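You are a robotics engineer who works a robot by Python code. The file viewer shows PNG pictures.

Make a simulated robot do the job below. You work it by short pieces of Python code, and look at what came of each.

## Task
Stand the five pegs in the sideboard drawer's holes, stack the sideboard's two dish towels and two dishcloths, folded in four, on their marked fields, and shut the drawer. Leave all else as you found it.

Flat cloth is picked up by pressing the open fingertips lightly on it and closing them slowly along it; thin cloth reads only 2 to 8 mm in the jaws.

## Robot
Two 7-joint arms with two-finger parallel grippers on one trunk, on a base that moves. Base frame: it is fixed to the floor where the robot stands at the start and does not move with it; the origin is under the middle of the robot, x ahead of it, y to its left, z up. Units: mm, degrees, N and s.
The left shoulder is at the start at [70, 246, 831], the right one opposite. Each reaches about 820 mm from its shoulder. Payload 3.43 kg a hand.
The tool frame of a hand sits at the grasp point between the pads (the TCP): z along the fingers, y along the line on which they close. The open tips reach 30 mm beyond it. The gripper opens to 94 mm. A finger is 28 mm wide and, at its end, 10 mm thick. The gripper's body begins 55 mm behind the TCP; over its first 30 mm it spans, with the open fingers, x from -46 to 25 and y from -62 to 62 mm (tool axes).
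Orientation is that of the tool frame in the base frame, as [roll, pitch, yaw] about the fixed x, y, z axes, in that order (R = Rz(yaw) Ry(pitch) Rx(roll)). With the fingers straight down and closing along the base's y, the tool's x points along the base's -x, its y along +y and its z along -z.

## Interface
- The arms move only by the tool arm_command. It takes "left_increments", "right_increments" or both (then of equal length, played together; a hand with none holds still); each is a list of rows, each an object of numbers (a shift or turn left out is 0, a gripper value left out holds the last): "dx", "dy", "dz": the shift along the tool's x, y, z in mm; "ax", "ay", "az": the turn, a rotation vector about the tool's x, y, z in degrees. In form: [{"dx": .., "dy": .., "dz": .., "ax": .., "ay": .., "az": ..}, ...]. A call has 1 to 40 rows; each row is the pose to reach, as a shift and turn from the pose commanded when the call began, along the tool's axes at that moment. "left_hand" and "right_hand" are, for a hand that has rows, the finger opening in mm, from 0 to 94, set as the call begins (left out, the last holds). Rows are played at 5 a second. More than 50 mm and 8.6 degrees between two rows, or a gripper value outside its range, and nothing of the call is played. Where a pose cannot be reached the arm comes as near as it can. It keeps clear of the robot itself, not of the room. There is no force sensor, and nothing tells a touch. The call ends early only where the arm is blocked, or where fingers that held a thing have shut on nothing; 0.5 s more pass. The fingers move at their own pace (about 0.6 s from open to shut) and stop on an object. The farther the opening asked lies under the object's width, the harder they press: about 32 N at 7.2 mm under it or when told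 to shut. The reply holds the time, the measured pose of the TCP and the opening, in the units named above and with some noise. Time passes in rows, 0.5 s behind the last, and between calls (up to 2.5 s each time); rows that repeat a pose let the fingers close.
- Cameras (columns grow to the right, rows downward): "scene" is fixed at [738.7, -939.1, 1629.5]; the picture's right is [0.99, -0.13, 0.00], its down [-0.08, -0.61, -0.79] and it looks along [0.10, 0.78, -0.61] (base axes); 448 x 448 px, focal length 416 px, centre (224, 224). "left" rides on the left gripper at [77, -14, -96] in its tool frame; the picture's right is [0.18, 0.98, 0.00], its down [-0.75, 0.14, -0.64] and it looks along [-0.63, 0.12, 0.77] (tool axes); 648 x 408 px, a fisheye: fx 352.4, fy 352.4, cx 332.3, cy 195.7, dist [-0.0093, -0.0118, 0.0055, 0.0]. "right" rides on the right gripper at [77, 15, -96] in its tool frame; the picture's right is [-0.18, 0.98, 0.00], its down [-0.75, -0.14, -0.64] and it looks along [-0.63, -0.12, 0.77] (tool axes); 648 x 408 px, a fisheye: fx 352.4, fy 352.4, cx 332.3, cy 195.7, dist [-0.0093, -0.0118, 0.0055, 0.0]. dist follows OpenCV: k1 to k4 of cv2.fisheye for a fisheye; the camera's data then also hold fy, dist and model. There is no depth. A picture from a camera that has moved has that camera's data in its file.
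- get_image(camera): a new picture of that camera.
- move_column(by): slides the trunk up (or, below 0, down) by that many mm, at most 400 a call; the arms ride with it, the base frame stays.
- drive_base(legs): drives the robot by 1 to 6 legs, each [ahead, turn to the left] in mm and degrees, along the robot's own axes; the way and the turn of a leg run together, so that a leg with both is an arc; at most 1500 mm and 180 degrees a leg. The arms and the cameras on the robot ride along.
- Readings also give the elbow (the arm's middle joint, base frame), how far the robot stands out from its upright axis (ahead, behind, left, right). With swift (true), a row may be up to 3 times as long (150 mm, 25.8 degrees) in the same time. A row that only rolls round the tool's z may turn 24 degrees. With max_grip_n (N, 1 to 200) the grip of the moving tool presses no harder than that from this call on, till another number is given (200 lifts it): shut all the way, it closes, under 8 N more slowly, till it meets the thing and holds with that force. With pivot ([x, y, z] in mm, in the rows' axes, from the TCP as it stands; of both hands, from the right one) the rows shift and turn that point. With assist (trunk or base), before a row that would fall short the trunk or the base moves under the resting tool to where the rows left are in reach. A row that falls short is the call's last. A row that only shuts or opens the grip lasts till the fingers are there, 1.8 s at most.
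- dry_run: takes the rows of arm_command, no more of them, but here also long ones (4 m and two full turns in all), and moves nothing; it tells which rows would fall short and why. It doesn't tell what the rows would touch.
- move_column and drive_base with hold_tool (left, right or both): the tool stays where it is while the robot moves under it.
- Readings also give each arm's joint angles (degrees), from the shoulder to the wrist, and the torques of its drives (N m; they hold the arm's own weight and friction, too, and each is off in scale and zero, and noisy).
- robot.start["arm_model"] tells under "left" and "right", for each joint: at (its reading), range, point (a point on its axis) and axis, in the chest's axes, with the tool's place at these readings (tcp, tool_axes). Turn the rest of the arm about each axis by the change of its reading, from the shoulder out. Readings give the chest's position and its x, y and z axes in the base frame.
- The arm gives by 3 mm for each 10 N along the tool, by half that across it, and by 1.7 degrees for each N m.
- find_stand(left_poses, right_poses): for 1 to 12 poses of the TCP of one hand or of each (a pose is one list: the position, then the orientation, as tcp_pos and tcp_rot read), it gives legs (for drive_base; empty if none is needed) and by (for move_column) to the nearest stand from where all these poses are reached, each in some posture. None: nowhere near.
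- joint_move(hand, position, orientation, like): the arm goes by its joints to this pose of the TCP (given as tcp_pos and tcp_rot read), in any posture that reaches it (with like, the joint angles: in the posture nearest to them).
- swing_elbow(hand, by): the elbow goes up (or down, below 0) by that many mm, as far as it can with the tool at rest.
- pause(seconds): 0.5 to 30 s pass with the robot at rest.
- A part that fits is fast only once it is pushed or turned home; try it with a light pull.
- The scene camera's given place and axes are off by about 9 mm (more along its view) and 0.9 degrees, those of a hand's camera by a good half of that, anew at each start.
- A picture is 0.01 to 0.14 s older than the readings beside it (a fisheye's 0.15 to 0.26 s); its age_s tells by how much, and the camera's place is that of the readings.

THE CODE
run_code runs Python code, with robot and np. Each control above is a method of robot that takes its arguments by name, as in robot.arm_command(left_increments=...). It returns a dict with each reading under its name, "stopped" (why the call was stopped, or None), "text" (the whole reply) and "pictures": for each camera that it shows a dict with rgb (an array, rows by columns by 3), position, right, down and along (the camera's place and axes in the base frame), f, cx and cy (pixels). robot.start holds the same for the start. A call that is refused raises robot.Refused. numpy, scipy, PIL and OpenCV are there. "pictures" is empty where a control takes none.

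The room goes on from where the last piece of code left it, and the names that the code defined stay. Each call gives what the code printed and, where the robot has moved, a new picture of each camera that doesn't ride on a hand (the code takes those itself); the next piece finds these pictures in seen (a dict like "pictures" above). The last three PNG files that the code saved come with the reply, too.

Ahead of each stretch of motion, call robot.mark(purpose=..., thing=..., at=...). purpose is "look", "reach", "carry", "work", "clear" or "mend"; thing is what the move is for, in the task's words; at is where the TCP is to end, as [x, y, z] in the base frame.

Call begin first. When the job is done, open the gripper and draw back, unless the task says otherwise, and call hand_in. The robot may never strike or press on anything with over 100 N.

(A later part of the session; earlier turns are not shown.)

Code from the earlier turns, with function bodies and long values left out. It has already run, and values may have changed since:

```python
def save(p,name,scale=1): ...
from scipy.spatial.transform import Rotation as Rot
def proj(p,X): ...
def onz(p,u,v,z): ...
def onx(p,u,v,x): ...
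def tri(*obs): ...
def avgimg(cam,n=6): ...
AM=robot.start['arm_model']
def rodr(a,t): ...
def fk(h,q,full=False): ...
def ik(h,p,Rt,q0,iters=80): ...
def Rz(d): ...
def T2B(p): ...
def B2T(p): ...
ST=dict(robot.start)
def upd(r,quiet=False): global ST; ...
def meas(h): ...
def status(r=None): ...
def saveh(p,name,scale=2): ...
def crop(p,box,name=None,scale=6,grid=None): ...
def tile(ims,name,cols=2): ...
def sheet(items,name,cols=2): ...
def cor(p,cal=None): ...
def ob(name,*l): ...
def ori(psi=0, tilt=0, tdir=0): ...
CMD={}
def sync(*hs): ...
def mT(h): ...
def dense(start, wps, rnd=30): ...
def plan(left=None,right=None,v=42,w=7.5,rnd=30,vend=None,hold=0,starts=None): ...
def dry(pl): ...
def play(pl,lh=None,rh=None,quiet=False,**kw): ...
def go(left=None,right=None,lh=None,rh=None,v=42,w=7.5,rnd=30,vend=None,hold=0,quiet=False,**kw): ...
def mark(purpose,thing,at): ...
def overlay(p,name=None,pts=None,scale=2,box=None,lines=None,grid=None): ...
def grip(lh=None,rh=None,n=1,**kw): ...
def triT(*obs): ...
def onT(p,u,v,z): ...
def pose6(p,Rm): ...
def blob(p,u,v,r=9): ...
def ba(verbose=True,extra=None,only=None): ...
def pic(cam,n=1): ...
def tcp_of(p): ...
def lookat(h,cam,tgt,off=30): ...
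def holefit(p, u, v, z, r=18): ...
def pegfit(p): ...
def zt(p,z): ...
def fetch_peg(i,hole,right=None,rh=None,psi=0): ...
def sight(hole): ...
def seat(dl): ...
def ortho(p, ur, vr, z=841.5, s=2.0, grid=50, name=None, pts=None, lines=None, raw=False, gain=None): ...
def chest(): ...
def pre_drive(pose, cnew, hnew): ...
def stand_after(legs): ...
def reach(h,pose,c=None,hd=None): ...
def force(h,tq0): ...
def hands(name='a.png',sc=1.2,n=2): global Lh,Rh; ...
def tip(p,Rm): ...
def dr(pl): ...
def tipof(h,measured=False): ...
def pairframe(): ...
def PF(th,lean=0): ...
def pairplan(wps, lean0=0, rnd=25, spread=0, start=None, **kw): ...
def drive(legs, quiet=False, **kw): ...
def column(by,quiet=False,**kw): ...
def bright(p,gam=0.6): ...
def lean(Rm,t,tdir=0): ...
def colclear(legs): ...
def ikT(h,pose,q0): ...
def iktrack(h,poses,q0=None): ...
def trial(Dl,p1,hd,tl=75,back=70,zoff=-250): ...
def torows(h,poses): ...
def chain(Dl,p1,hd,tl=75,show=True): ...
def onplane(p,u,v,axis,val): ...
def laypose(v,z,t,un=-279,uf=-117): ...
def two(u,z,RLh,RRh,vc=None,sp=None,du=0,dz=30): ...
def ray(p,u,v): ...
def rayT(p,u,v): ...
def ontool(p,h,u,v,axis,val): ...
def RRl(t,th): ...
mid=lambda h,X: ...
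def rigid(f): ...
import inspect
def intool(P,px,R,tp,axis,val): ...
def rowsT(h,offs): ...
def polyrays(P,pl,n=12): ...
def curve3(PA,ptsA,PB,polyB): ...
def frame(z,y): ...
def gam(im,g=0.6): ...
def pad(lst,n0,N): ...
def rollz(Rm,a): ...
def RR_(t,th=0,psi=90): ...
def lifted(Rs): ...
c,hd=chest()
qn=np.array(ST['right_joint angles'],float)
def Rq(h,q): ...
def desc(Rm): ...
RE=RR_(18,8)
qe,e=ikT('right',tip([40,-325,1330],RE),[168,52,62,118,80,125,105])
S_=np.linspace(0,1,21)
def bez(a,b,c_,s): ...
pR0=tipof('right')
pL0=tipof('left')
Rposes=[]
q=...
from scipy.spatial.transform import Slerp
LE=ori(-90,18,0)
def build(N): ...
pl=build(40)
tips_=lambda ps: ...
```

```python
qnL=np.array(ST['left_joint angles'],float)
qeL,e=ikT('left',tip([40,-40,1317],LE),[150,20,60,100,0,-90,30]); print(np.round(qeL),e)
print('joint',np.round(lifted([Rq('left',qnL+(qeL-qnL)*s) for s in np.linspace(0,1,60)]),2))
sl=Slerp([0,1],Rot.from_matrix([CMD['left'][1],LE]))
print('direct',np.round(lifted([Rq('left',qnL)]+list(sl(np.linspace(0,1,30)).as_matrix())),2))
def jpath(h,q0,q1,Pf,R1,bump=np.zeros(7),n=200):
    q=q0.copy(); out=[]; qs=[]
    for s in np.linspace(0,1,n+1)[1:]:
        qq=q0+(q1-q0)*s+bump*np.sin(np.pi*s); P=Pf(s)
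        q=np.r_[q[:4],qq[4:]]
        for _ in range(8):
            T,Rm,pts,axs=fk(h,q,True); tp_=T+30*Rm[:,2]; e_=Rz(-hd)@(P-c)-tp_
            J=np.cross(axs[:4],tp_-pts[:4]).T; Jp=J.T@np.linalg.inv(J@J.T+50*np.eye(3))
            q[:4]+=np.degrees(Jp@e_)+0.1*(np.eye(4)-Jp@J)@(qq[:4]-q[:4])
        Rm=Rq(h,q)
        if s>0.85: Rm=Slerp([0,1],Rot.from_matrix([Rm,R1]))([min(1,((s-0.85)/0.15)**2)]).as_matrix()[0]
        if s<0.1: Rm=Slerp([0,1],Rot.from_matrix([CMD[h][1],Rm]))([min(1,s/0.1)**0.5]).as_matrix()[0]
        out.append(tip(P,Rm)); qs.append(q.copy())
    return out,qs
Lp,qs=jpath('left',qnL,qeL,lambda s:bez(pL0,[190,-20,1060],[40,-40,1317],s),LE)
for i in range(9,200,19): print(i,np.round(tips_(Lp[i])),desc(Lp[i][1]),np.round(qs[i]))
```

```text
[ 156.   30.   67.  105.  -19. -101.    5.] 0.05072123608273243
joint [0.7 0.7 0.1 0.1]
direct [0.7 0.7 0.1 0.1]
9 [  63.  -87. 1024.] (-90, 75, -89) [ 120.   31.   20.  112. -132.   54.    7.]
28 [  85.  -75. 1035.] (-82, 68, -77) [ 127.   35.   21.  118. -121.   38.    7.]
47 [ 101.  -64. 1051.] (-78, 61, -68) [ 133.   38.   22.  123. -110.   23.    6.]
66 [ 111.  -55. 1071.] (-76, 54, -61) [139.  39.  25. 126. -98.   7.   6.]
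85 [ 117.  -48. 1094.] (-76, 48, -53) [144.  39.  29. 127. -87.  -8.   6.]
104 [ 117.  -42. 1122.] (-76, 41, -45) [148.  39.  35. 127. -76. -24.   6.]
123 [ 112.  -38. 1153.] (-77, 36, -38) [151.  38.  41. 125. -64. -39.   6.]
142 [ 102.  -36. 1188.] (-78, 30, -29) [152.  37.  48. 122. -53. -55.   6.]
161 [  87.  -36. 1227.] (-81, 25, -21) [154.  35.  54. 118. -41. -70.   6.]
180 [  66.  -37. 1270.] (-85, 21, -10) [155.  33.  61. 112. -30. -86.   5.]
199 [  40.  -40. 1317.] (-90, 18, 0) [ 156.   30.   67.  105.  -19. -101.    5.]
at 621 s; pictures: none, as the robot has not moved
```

```python
Rp,qsR=jpath('right',qn,qe,lambda s:bez(pR0,[250,-205,1215],[40,-328,1330],s),RE,bump=np.array([-12,0,0,0,0,0,0.]))
N=40
ang=np.r_[0,np.cumsum([np.degrees(Rot.from_matrix(a[1].T@b[1]).magnitude()) for a,b in zip([CMD['right']]+Rp[:-1],Rp)])]
k=np.arange(N); spd=np.minimum(1,np.minimum(0.5+0.3*k,0.45+0.25*(N-1-k))); fr=np.cumsum(spd)/spd.sum()
idx=np.clip(np.searchsorted(ang,fr*ang[-1]-1e-6)-1,0,199)
pl={'left':[Lp[i] for i in idx],'right':[Rp[i] for i in idx]}
print([int(np.linalg.norm(tips_(a)-tips_(b))) for a,b in zip(pl['left'],pl['right'])])
print(max(np.degrees(Rot.from_matrix(a[1].T@b[1]).magnitude()) for a,b in zip(pl['right'][:-1],pl['right'][1:])))
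print(iktrack('right',pl['right'])[3::4]); print(iktrack('left',pl['left'])[3::4])
ok=dr(pl)
```

```text
[263, 260, 256, 253, 250, 247, 245, 242, 239, 236, 233, 231, 229, 227, 225, 224, 223, 222, 221, 221, 221, 221, 223, 225, 227, 230, 234, 238, 243, 247, 252, 257, 262, 265, 269, 272, 276, 279, 283, 288]
8.107273002580726
[([154, 34, 52, 110, -15, -51, 83], 0), ([151, 42, 48, 115, -11, -37, 89], 0), ([149, 50, 43, 120, -8, -22, 94], 0), ([149, 55, 39, 126, -2, -5, 101], 0), ([154, 56, 34, 132, 6, 12, 109], 0), ([167, 48, 28, 137, 26, 27, 117], 0), ([168, 49, 40, 137, 55, 55, 103], 0), ([168, 45, 50, 130, 70, 81, 103], 0), ([168, 42, 52, 119, 83, 98, 105], 0), ([168, 44, 53, 111, 88, 114, 105], 0)]
[([122, 30, 19, 113, -130, 53, 6], 0), ([128, 32, 19, 118, -119, 42, 4], 0), ([134, 33, 19, 122, -108, 31, 3], 0), ([141, 31, 19, 125, -96, 19, 2], 0), ([150, 26, 19, 127, -90, 10, 8], 0), ([167, 1, 14, 127, -111, 20, 43], 0), ([168, 2, 17, 119, -162, 26, 88], 39), ([168, -21, 3, 98, -162, 71, 69], 82), ([168, -21, -1, 93, -162, 83, 58], 108), ([168, -21, -4, 88, -162, 94, 50], 138)]
40 rows: every row is in reach
at 624 s; pictures: scene
```

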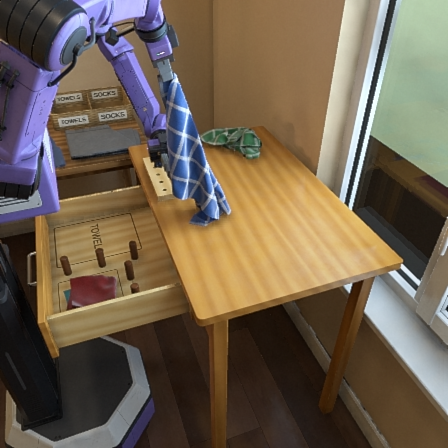

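```python
Rp,qsR=jpath('right',qn,qe,lambda s:bez(pR0,[250,-200,1215],[45,-312,1330],s),RE,bump=np.array([-12,0,0,0,0,0,0.]))
Lp,qsL=jpath('left',qnL,qeL,lambda s:bez(pL0,[190,-25,1060],[45,-55,1317],s),LE)
ang=np.r_[0,np.cumsum([np.degrees(Rot.from_matrix(a[1].T@b[1]).magnitude()) for a,b in zip([CMD['right']]+Rp[:-1],Rp)])]
idx=np.clip(np.searchsorted(ang,fr*ang[-1]-1e-6)-1,0,199)
pl={'left':[Lp[i] for i in idx],'right':[Rp[i] for i in idx]}
print([int(np.linalg.norm(tips_(a)-tips_(b))) for a,b in zip(pl['left'],pl['right'])][::3])
if dr(pl):
    mark('work','blue towel',[45,-184,1325])
    r=play(pl)
    La=pic('left',2); Ra=pic('right',2); Sa=pic('scene',3)
    tile([gam(overlay(La,scale=1.4),.7),gam(overlay(Ra,scale=1.4),.7),crop(Sa,(110,20,290,270),scale=3.5,grid=20)],'a.png',cols=2)
```

```text
[263, 253, 244, 235, 226, 220, 216, 213, 215, 222, 231, 240, 248, 257]
40 rows: every row is in reach
left T [  36.4  -55.7 1345.2] z [0.31, 0.0, -0.95] y [0.95, 0.0, 0.31] gap 6.4 q [157, 26, 65, 103, -18, -99, 4]
right T [  35.7 -307.6 1358. ] z [0.31, -0.14, -0.94] y [-0.95, -0.0, -0.32] gap 2.0 q [155, 46, 67, 110, 77, 123, 106]
t 632.8 chest T [-376.8 -119.7 1253.3] hd 0.66
rows 40 err {'left': array([ 0.7, -0.7, -0.3]), 'right': array([-0.1,  0.2, -0.3])} {'left': np.float64(0.25), 'right': np.float64(0.48)}
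at 633 s; pictures: scene, a.png
```

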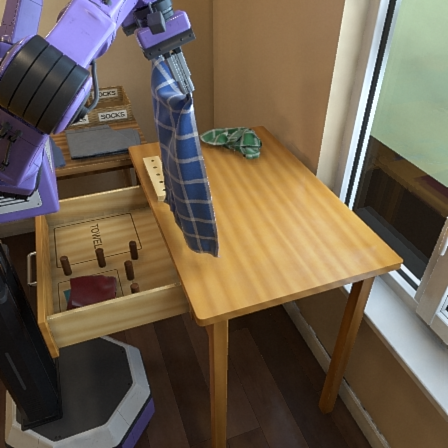

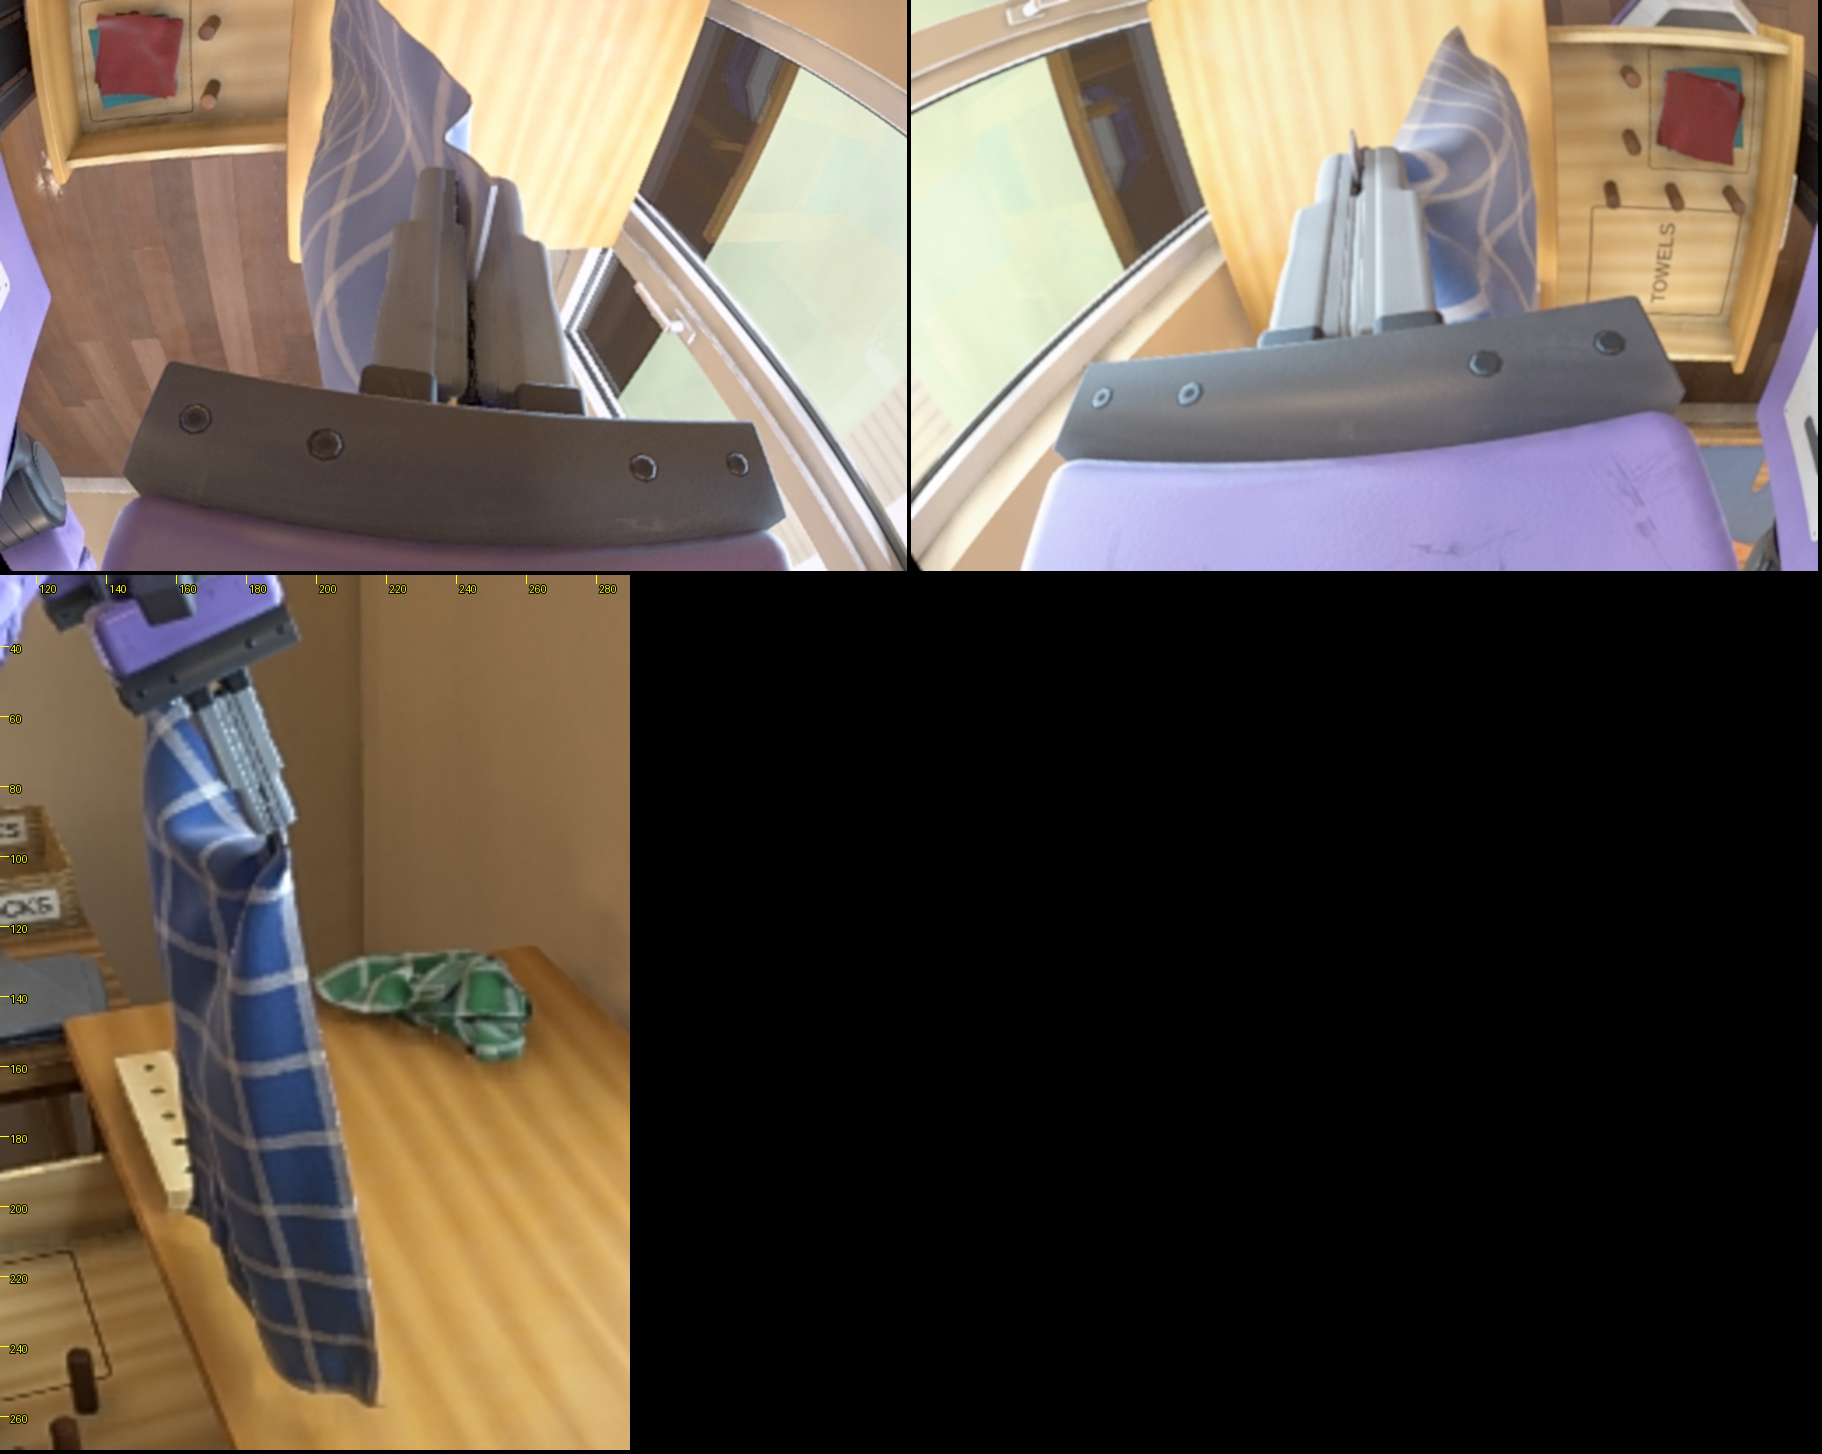

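```python
vc=-185.
TH=22
def twoE(u,z,t,sep=300,tR=11,tL=29,dv=0,duL=0,th=None):
    # (u,z): where the held edge is; fingers tilt t forward
    d=np.array([np.sin(np.radians(t)),0,-np.cos(np.radians(t))]); E=np.array([u,vc+dv,z])
    th=TH if th is None else th
    return tip(E+tL*d+[duL,sep/2,0],ori(-90,t,0)),tip(E+tR*d-[0,sep/2,0],RR_(t,th))
W=[twoE(-15,1342,18,sep=292),twoE(-58,1325,18),twoE(-60,1270,18),twoE(92,1265,22),twoE(340,1068,29)]
pl=plan(left=[w[0] for w in W],right=[w[1] for w in W],v=30,rnd=25)
print(iktrack('right',[w[1] for w in W])); print(iktrack('left',[w[0] for w in W]))
ok=dr(pl)
```

```text
[([166, 43, 62, 118, 72, 135, 103], 0), ([168, 48, 66, 127, 73, 138, 106], 0), ([161, 51, 67, 135, 73, 132, 118], 0), ([148, 41, 60, 114, 63, 118, 114], 0), ([105, 19, 59, 64, 54, 84, 121], 0)]
[([163, 32, 65, 113, -14, -99, 7], 0), ([167, 36, 67, 122, -13, -98, 11], 0), ([164, 37, 65, 130, -22, -89, 13], 0), ([148, 29, 60, 109, -38, -85, 0], 0), ([105, 8, 56, 55, -64, -62, -25], 0)]
23 rows: every row is in reach
at 635 s; pictures: scene
```

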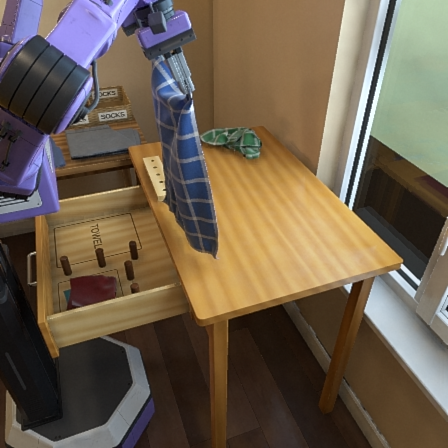

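```python
W=[twoE(-15,1342,16,sep=292),twoE(-68,1330,14),twoE(-66,1272,14)]
pl=plan(left=[w[0] for w in W],right=[w[1] for w in W],v=28,rnd=25)
if dr(pl):
    mark('work','blue towel',[-66,-185,1272])
    r=play(pl)
    La=pic('left',2); Ra=pic('right',2); Sa=pic('scene',3)
    tile([gam(overlay(La,scale=1.4),.7),gam(overlay(Ra,scale=1.4),.7),crop(Sa,(70,40,250,310),scale=3.5,grid=20)],'a.png',cols=2)
```

```text
8 rows: every row is in reach
left T [ -66.1  -37.1 1273.1] z [0.25, 0.0, -0.97] y [0.97, 0.0, 0.25] gap 6.4 q [150, 40, 78, 128, -21, -101, 24]
right T [ -69.2 -324.3 1287.5] z [0.23, -0.38, -0.9] y [-0.97, 0.0, -0.25] gap 2.0 q [156, 52, 72, 134, 70, 139, 113]
t 638.3 chest T [-376.9 -120.  1253.7] hd 0.66
rows 8 err {'left': array([ 0.1, -2.1,  0.1]), 'right': array([ 0.8, -0.6, -0.8])} {'left': np.float64(0.37), 'right': np.float64(0.34)}
at 638 s; pictures: scene, a.png
```

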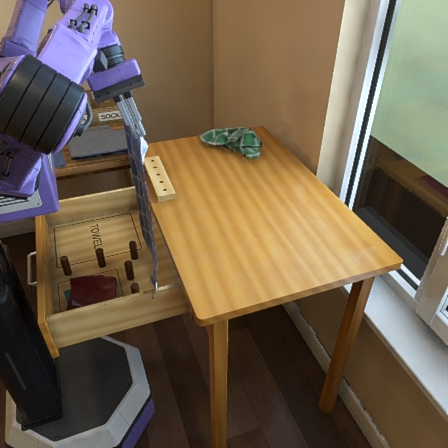

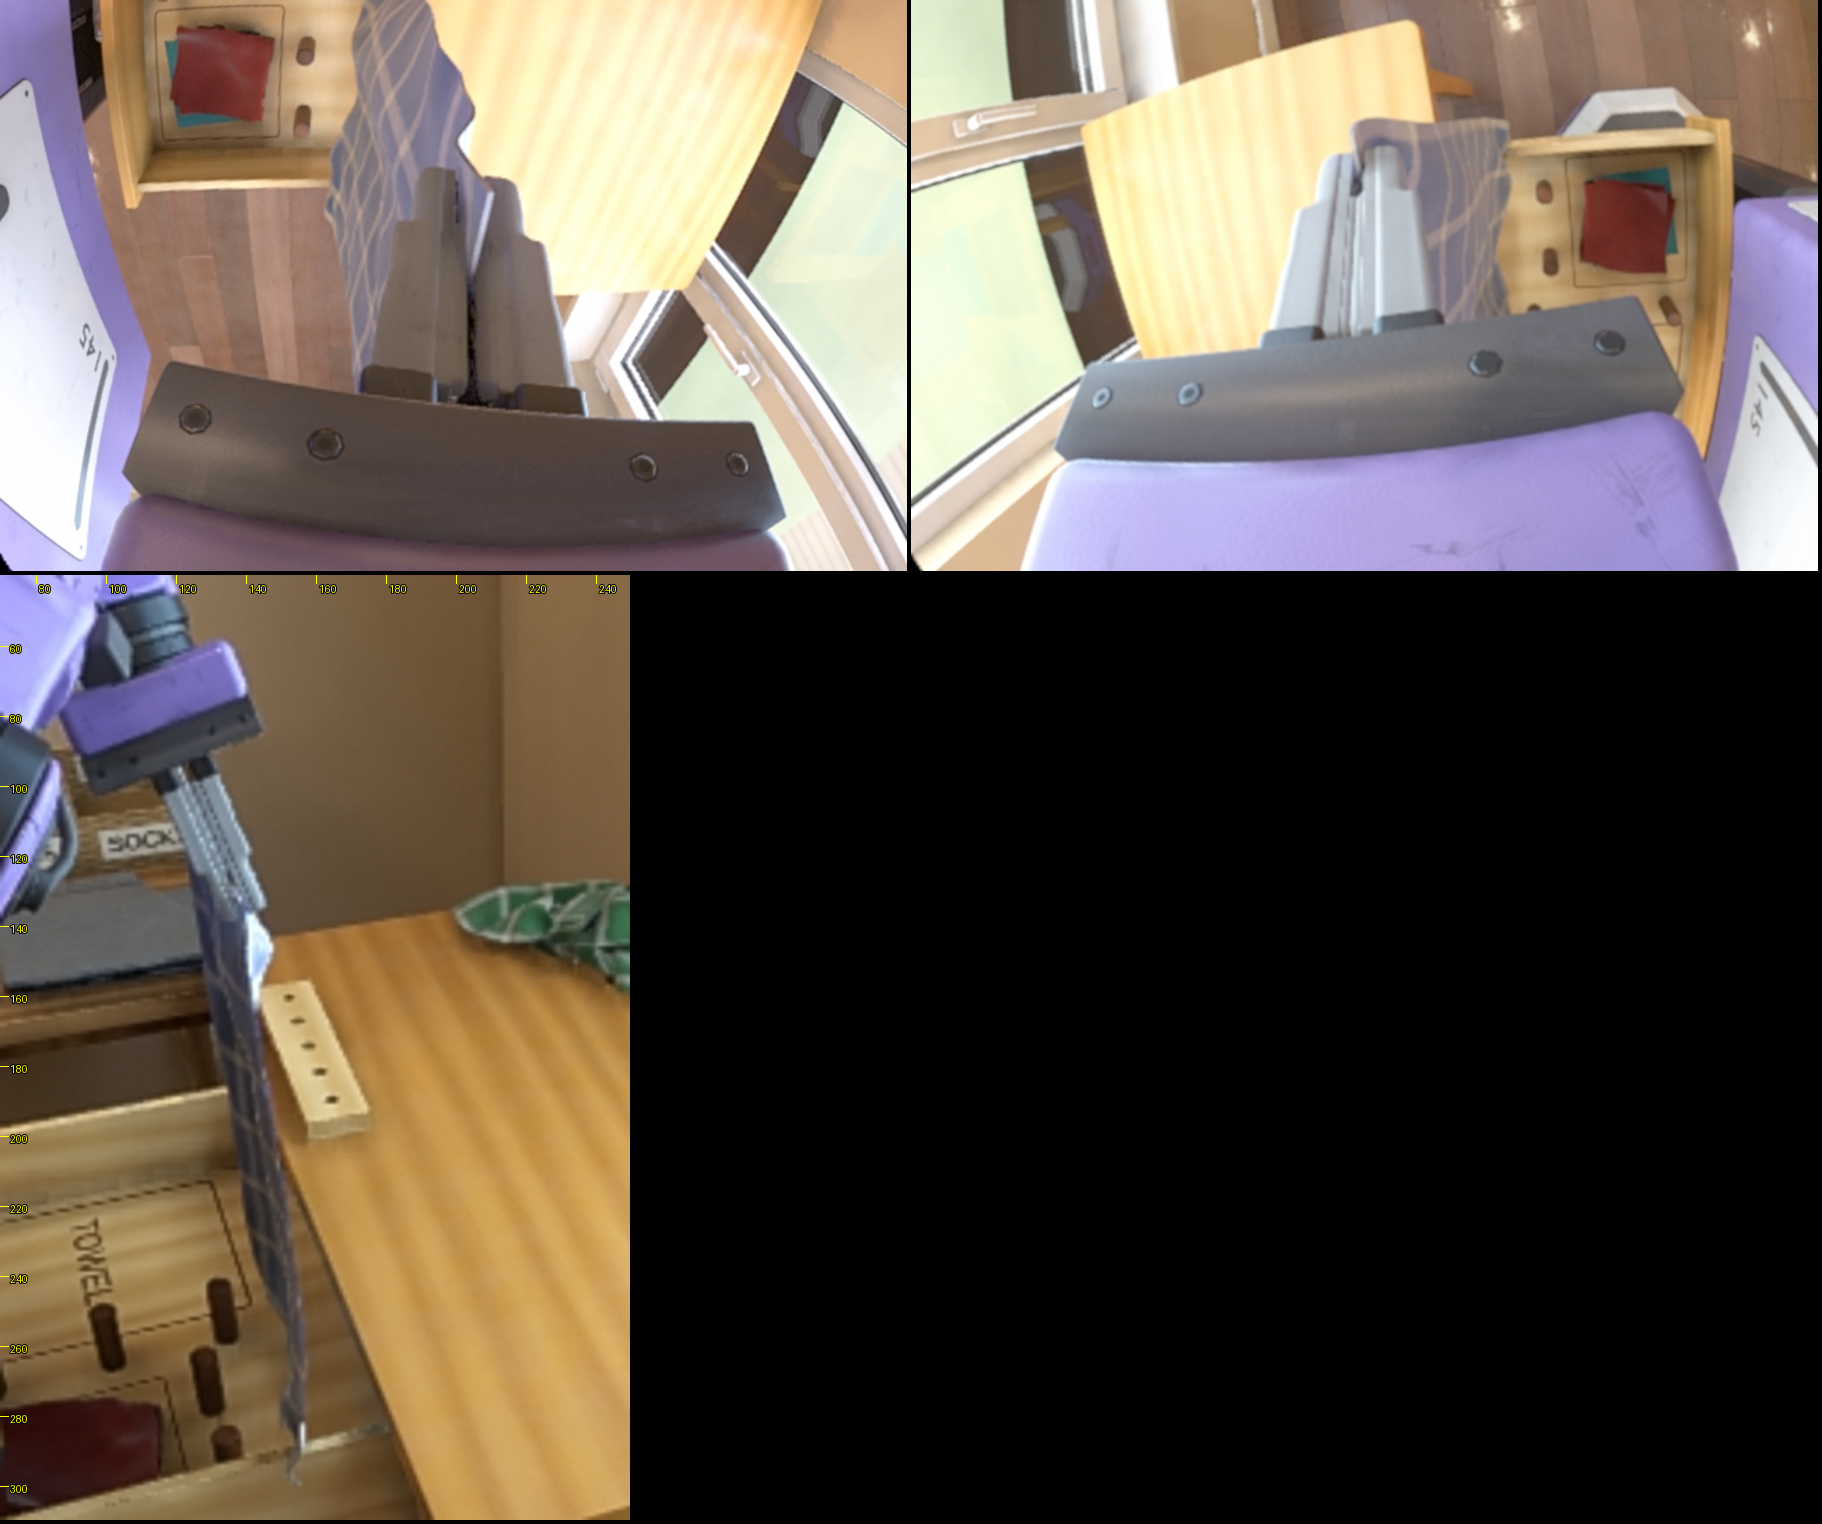

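```python
W=[twoE(92,1265,22,sep=297),twoE(338,1068,29,sep=297)]
pl=plan(left=[w[0] for w in W],right=[w[1] for w in W],v=30,rnd=40)
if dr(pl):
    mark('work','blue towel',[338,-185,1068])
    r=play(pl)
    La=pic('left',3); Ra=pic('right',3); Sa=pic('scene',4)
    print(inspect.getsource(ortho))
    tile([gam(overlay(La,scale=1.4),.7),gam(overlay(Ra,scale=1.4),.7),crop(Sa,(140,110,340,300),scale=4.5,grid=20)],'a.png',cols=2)
```

```text
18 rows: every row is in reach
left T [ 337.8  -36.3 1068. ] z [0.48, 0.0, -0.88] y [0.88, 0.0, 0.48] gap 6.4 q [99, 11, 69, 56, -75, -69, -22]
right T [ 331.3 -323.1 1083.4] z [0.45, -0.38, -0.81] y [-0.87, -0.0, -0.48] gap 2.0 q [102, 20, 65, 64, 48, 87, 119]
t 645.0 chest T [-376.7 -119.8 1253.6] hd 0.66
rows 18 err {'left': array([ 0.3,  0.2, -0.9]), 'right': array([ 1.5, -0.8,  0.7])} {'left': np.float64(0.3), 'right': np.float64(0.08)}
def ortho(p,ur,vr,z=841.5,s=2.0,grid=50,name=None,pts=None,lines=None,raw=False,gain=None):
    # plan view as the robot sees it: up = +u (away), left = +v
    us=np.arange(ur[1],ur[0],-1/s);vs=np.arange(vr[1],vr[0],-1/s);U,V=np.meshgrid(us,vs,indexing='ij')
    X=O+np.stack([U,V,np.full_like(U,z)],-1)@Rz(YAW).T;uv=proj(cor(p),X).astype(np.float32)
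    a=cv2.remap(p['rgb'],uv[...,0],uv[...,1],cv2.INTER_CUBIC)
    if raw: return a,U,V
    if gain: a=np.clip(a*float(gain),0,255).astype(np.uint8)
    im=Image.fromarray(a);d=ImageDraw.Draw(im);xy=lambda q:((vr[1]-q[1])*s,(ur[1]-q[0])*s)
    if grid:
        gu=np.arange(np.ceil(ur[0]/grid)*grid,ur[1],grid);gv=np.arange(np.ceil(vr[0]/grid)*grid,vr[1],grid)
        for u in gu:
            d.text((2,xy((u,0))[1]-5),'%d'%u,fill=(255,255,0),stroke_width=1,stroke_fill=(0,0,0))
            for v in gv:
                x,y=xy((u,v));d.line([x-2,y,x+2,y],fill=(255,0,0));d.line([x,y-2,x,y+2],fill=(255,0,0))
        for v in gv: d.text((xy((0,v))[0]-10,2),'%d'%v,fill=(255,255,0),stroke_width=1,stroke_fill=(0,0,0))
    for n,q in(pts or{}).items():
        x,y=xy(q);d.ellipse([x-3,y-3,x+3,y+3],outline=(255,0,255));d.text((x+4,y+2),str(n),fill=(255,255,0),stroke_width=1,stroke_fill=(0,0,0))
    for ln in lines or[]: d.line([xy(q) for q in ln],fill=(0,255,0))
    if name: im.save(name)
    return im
at 645 s; pictures: scene, a.png
```

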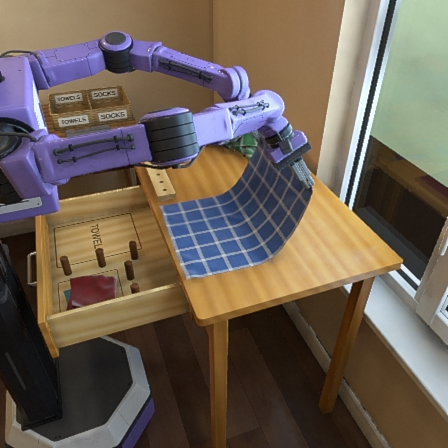

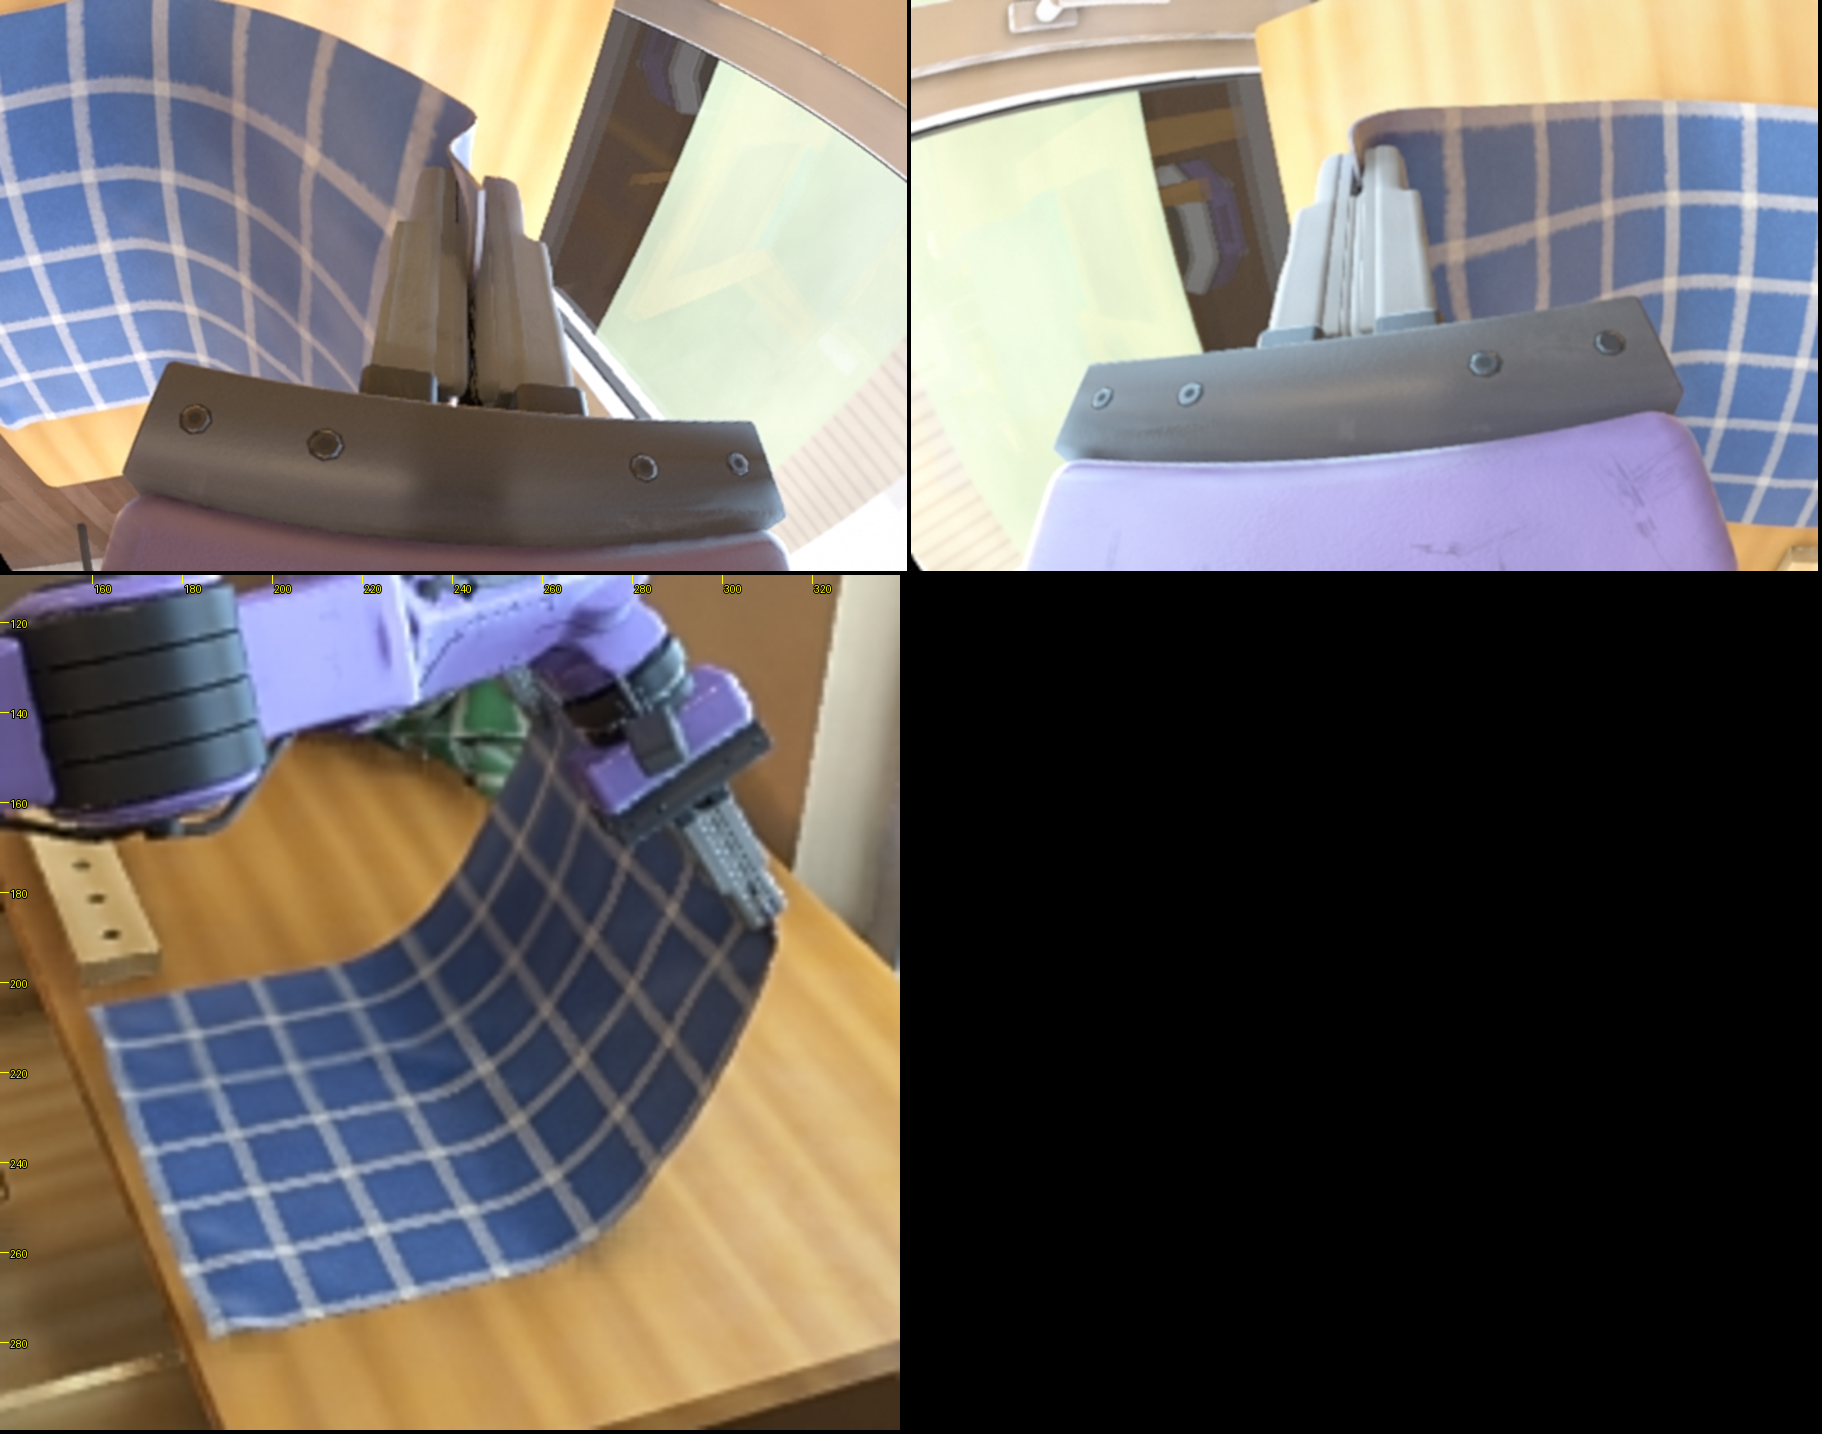

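```python
ortho(Sa,(-30,330),(-420,70),z=843,s=3,name='a.png')
```

```text
at 645 s; pictures: a.png
```

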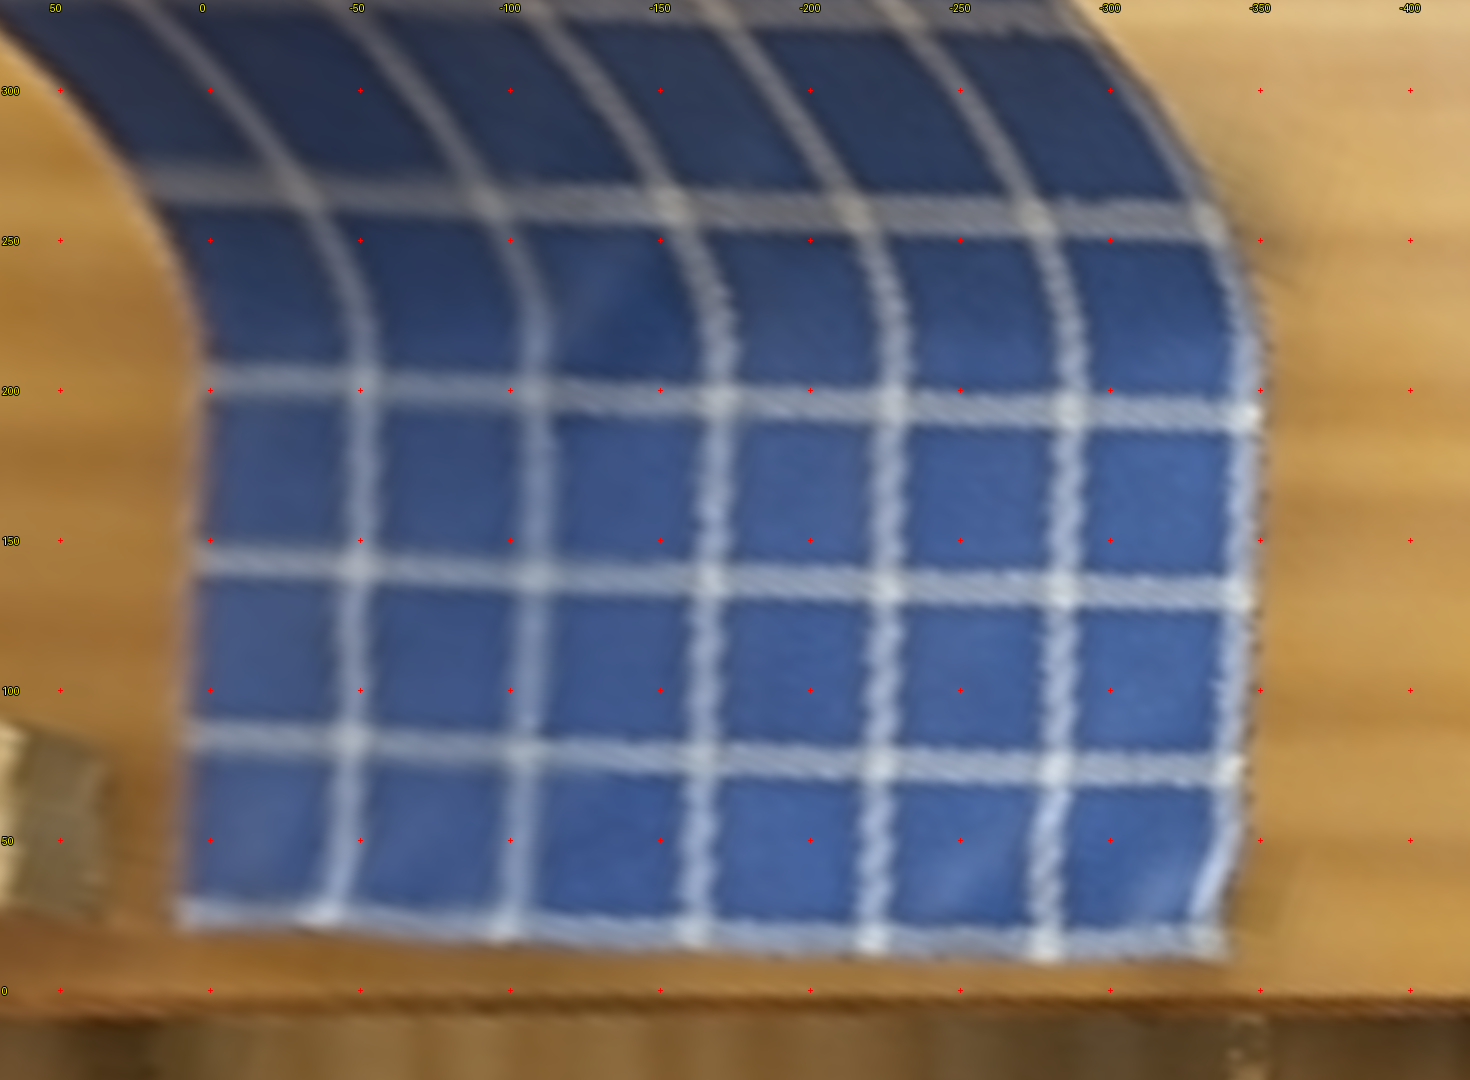

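```python
def twoF(u,z,t,f,sep=296,dzR=0):
    a,b=twoE(u,z,t,sep=sep,dv=19*f)
    Rr=Rz(-1.7*f); cen=np.array([u,vc+19*f,0])
    rot=lambda ps:(cen+Rr@(ps[0]-cen),Rr@ps[1])
    a,b=rot(a),rot(b)
    return a,(b[0]+[0,0,dzR],b[1])
W=[twoF(256,1070,32,0.25),twoF(152,1036,37,0.55),twoF(80,976,42,0.8),twoF(40,918,46,0.95,dzR=-4),twoF(26,892,47,1,dzR=-7)]
pl=plan(left=[w[0] for w in W],right=[w[1] for w in W],v=28,rnd=30)
print(iktrack('right',[w[1] for w in W])); print(iktrack('left',[w[0] for w in W]))
if dr(pl):
    mark('work','blue towel',[26,-166,892])
    r=play(pl)
    La=pic('left',3); Ra=pic('right',3); Sa=pic('scene',4)
    tile([gam(overlay(La,scale=1.4),.8),gam(overlay(Ra,scale=1.4),.8),crop(Sa,(130,150,310,300),scale=5,grid=20)],'a.png',cols=2)
```

```text
[([110, 32, 61, 93, 40, 93, 135], 0), ([113, 38, 55, 120, 26, 100, 154], 0), ([106, 35, 48, 131, 8, 109, 170], 0), ([89, 35, 49, 130, -16, 123, 170], 0), ([82, 33, 49, 127, -24, 126, 170], 0)]
[([108, 24, 64, 88, -85, -67, -1], 0), ([112, 31, 56, 115, -104, -70, 25], 0), ([106, 31, 50, 127, -123, -80, 48], 0), ([95, 27, 44, 128, -135, -89, 62], 0), ([91, 25, 42, 126, -140, -93, 67], 0)]
17 rows: every row is in reach
left T [ 29.5 -18.5 892.2] z [0.73, -0.02, -0.68] y [0.68, -0.02, 0.73] gap 6.4 q [89, 27, 44, 126, -140, -93, 65]
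right T [  11.9 -303.8  896.1] z [0.67, -0.39, -0.63] y [-0.68, 0.02, -0.73] gap 2.0 q [73, 39, 57, 127, -33, 129, 160]
t 649.8 chest T [-376.9 -119.8 1253.4] hd 0.66
rows 17 err {'left': array([-0.2, -0.5, -0.5]), 'right': array([ 2.2, -1.4, -0.4])} {'left': np.float64(0.14), 'right': np.float64(0.25)}
at 650 s; pictures: scene, a.png
```

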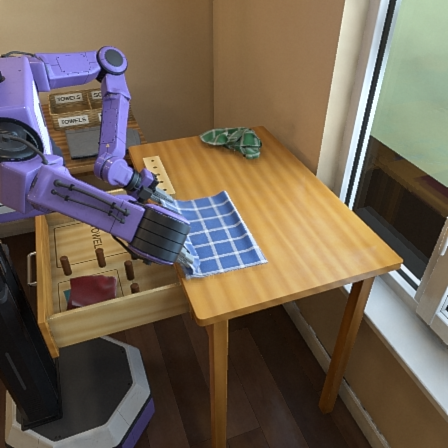

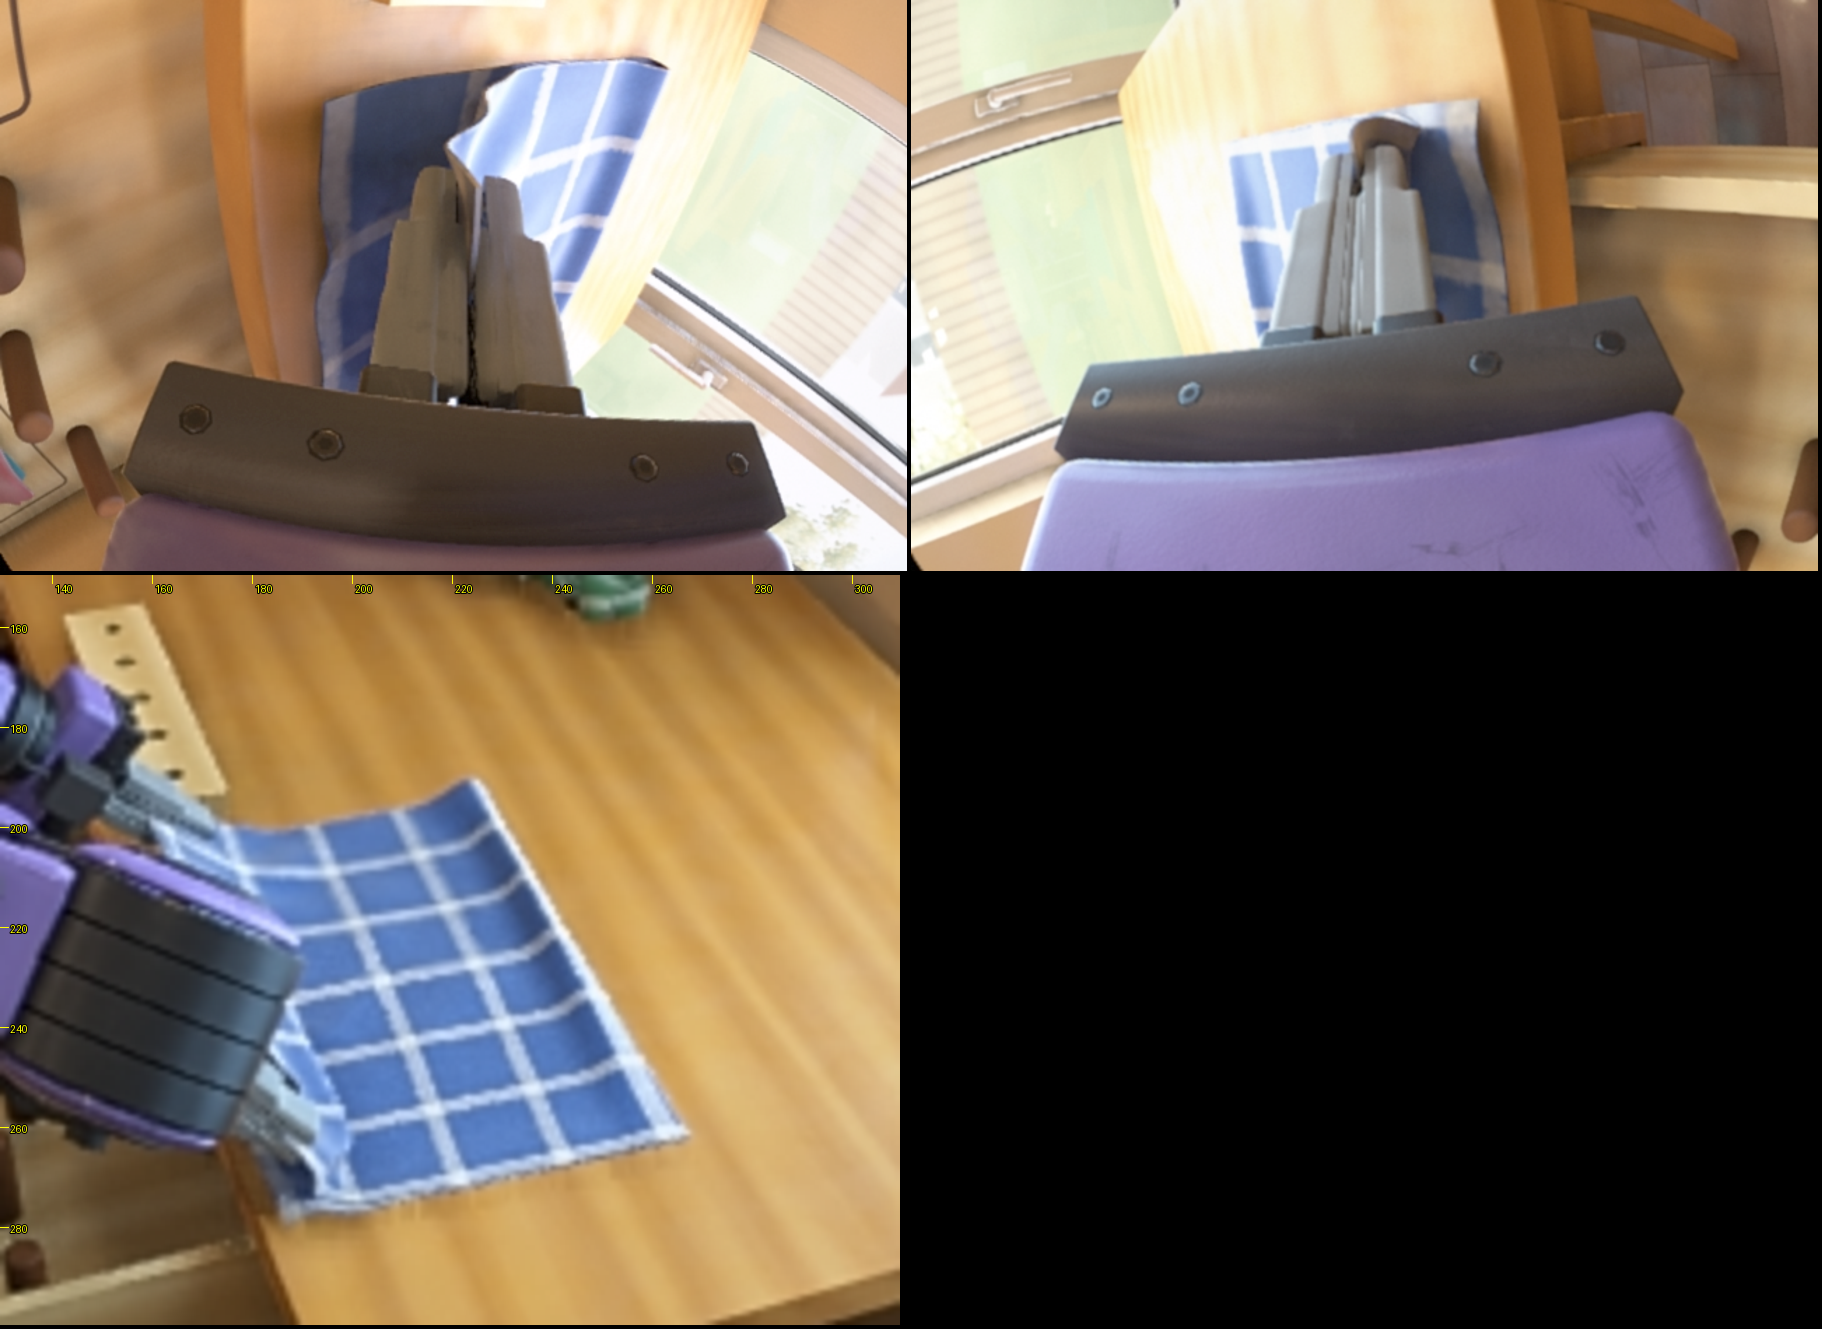

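```python
tile([ortho(Sa,(-30,300),(-400,60),z=847,s=2.4),ortho(La,(-30,200),(-130,60),z=845,s=3.4,grid=25),ortho(Ra,(-30,200),(-400,-230),z=845,s=3.4,grid=25)],'a.png',cols=2)
```

```text
at 650 s; pictures: a.png
```

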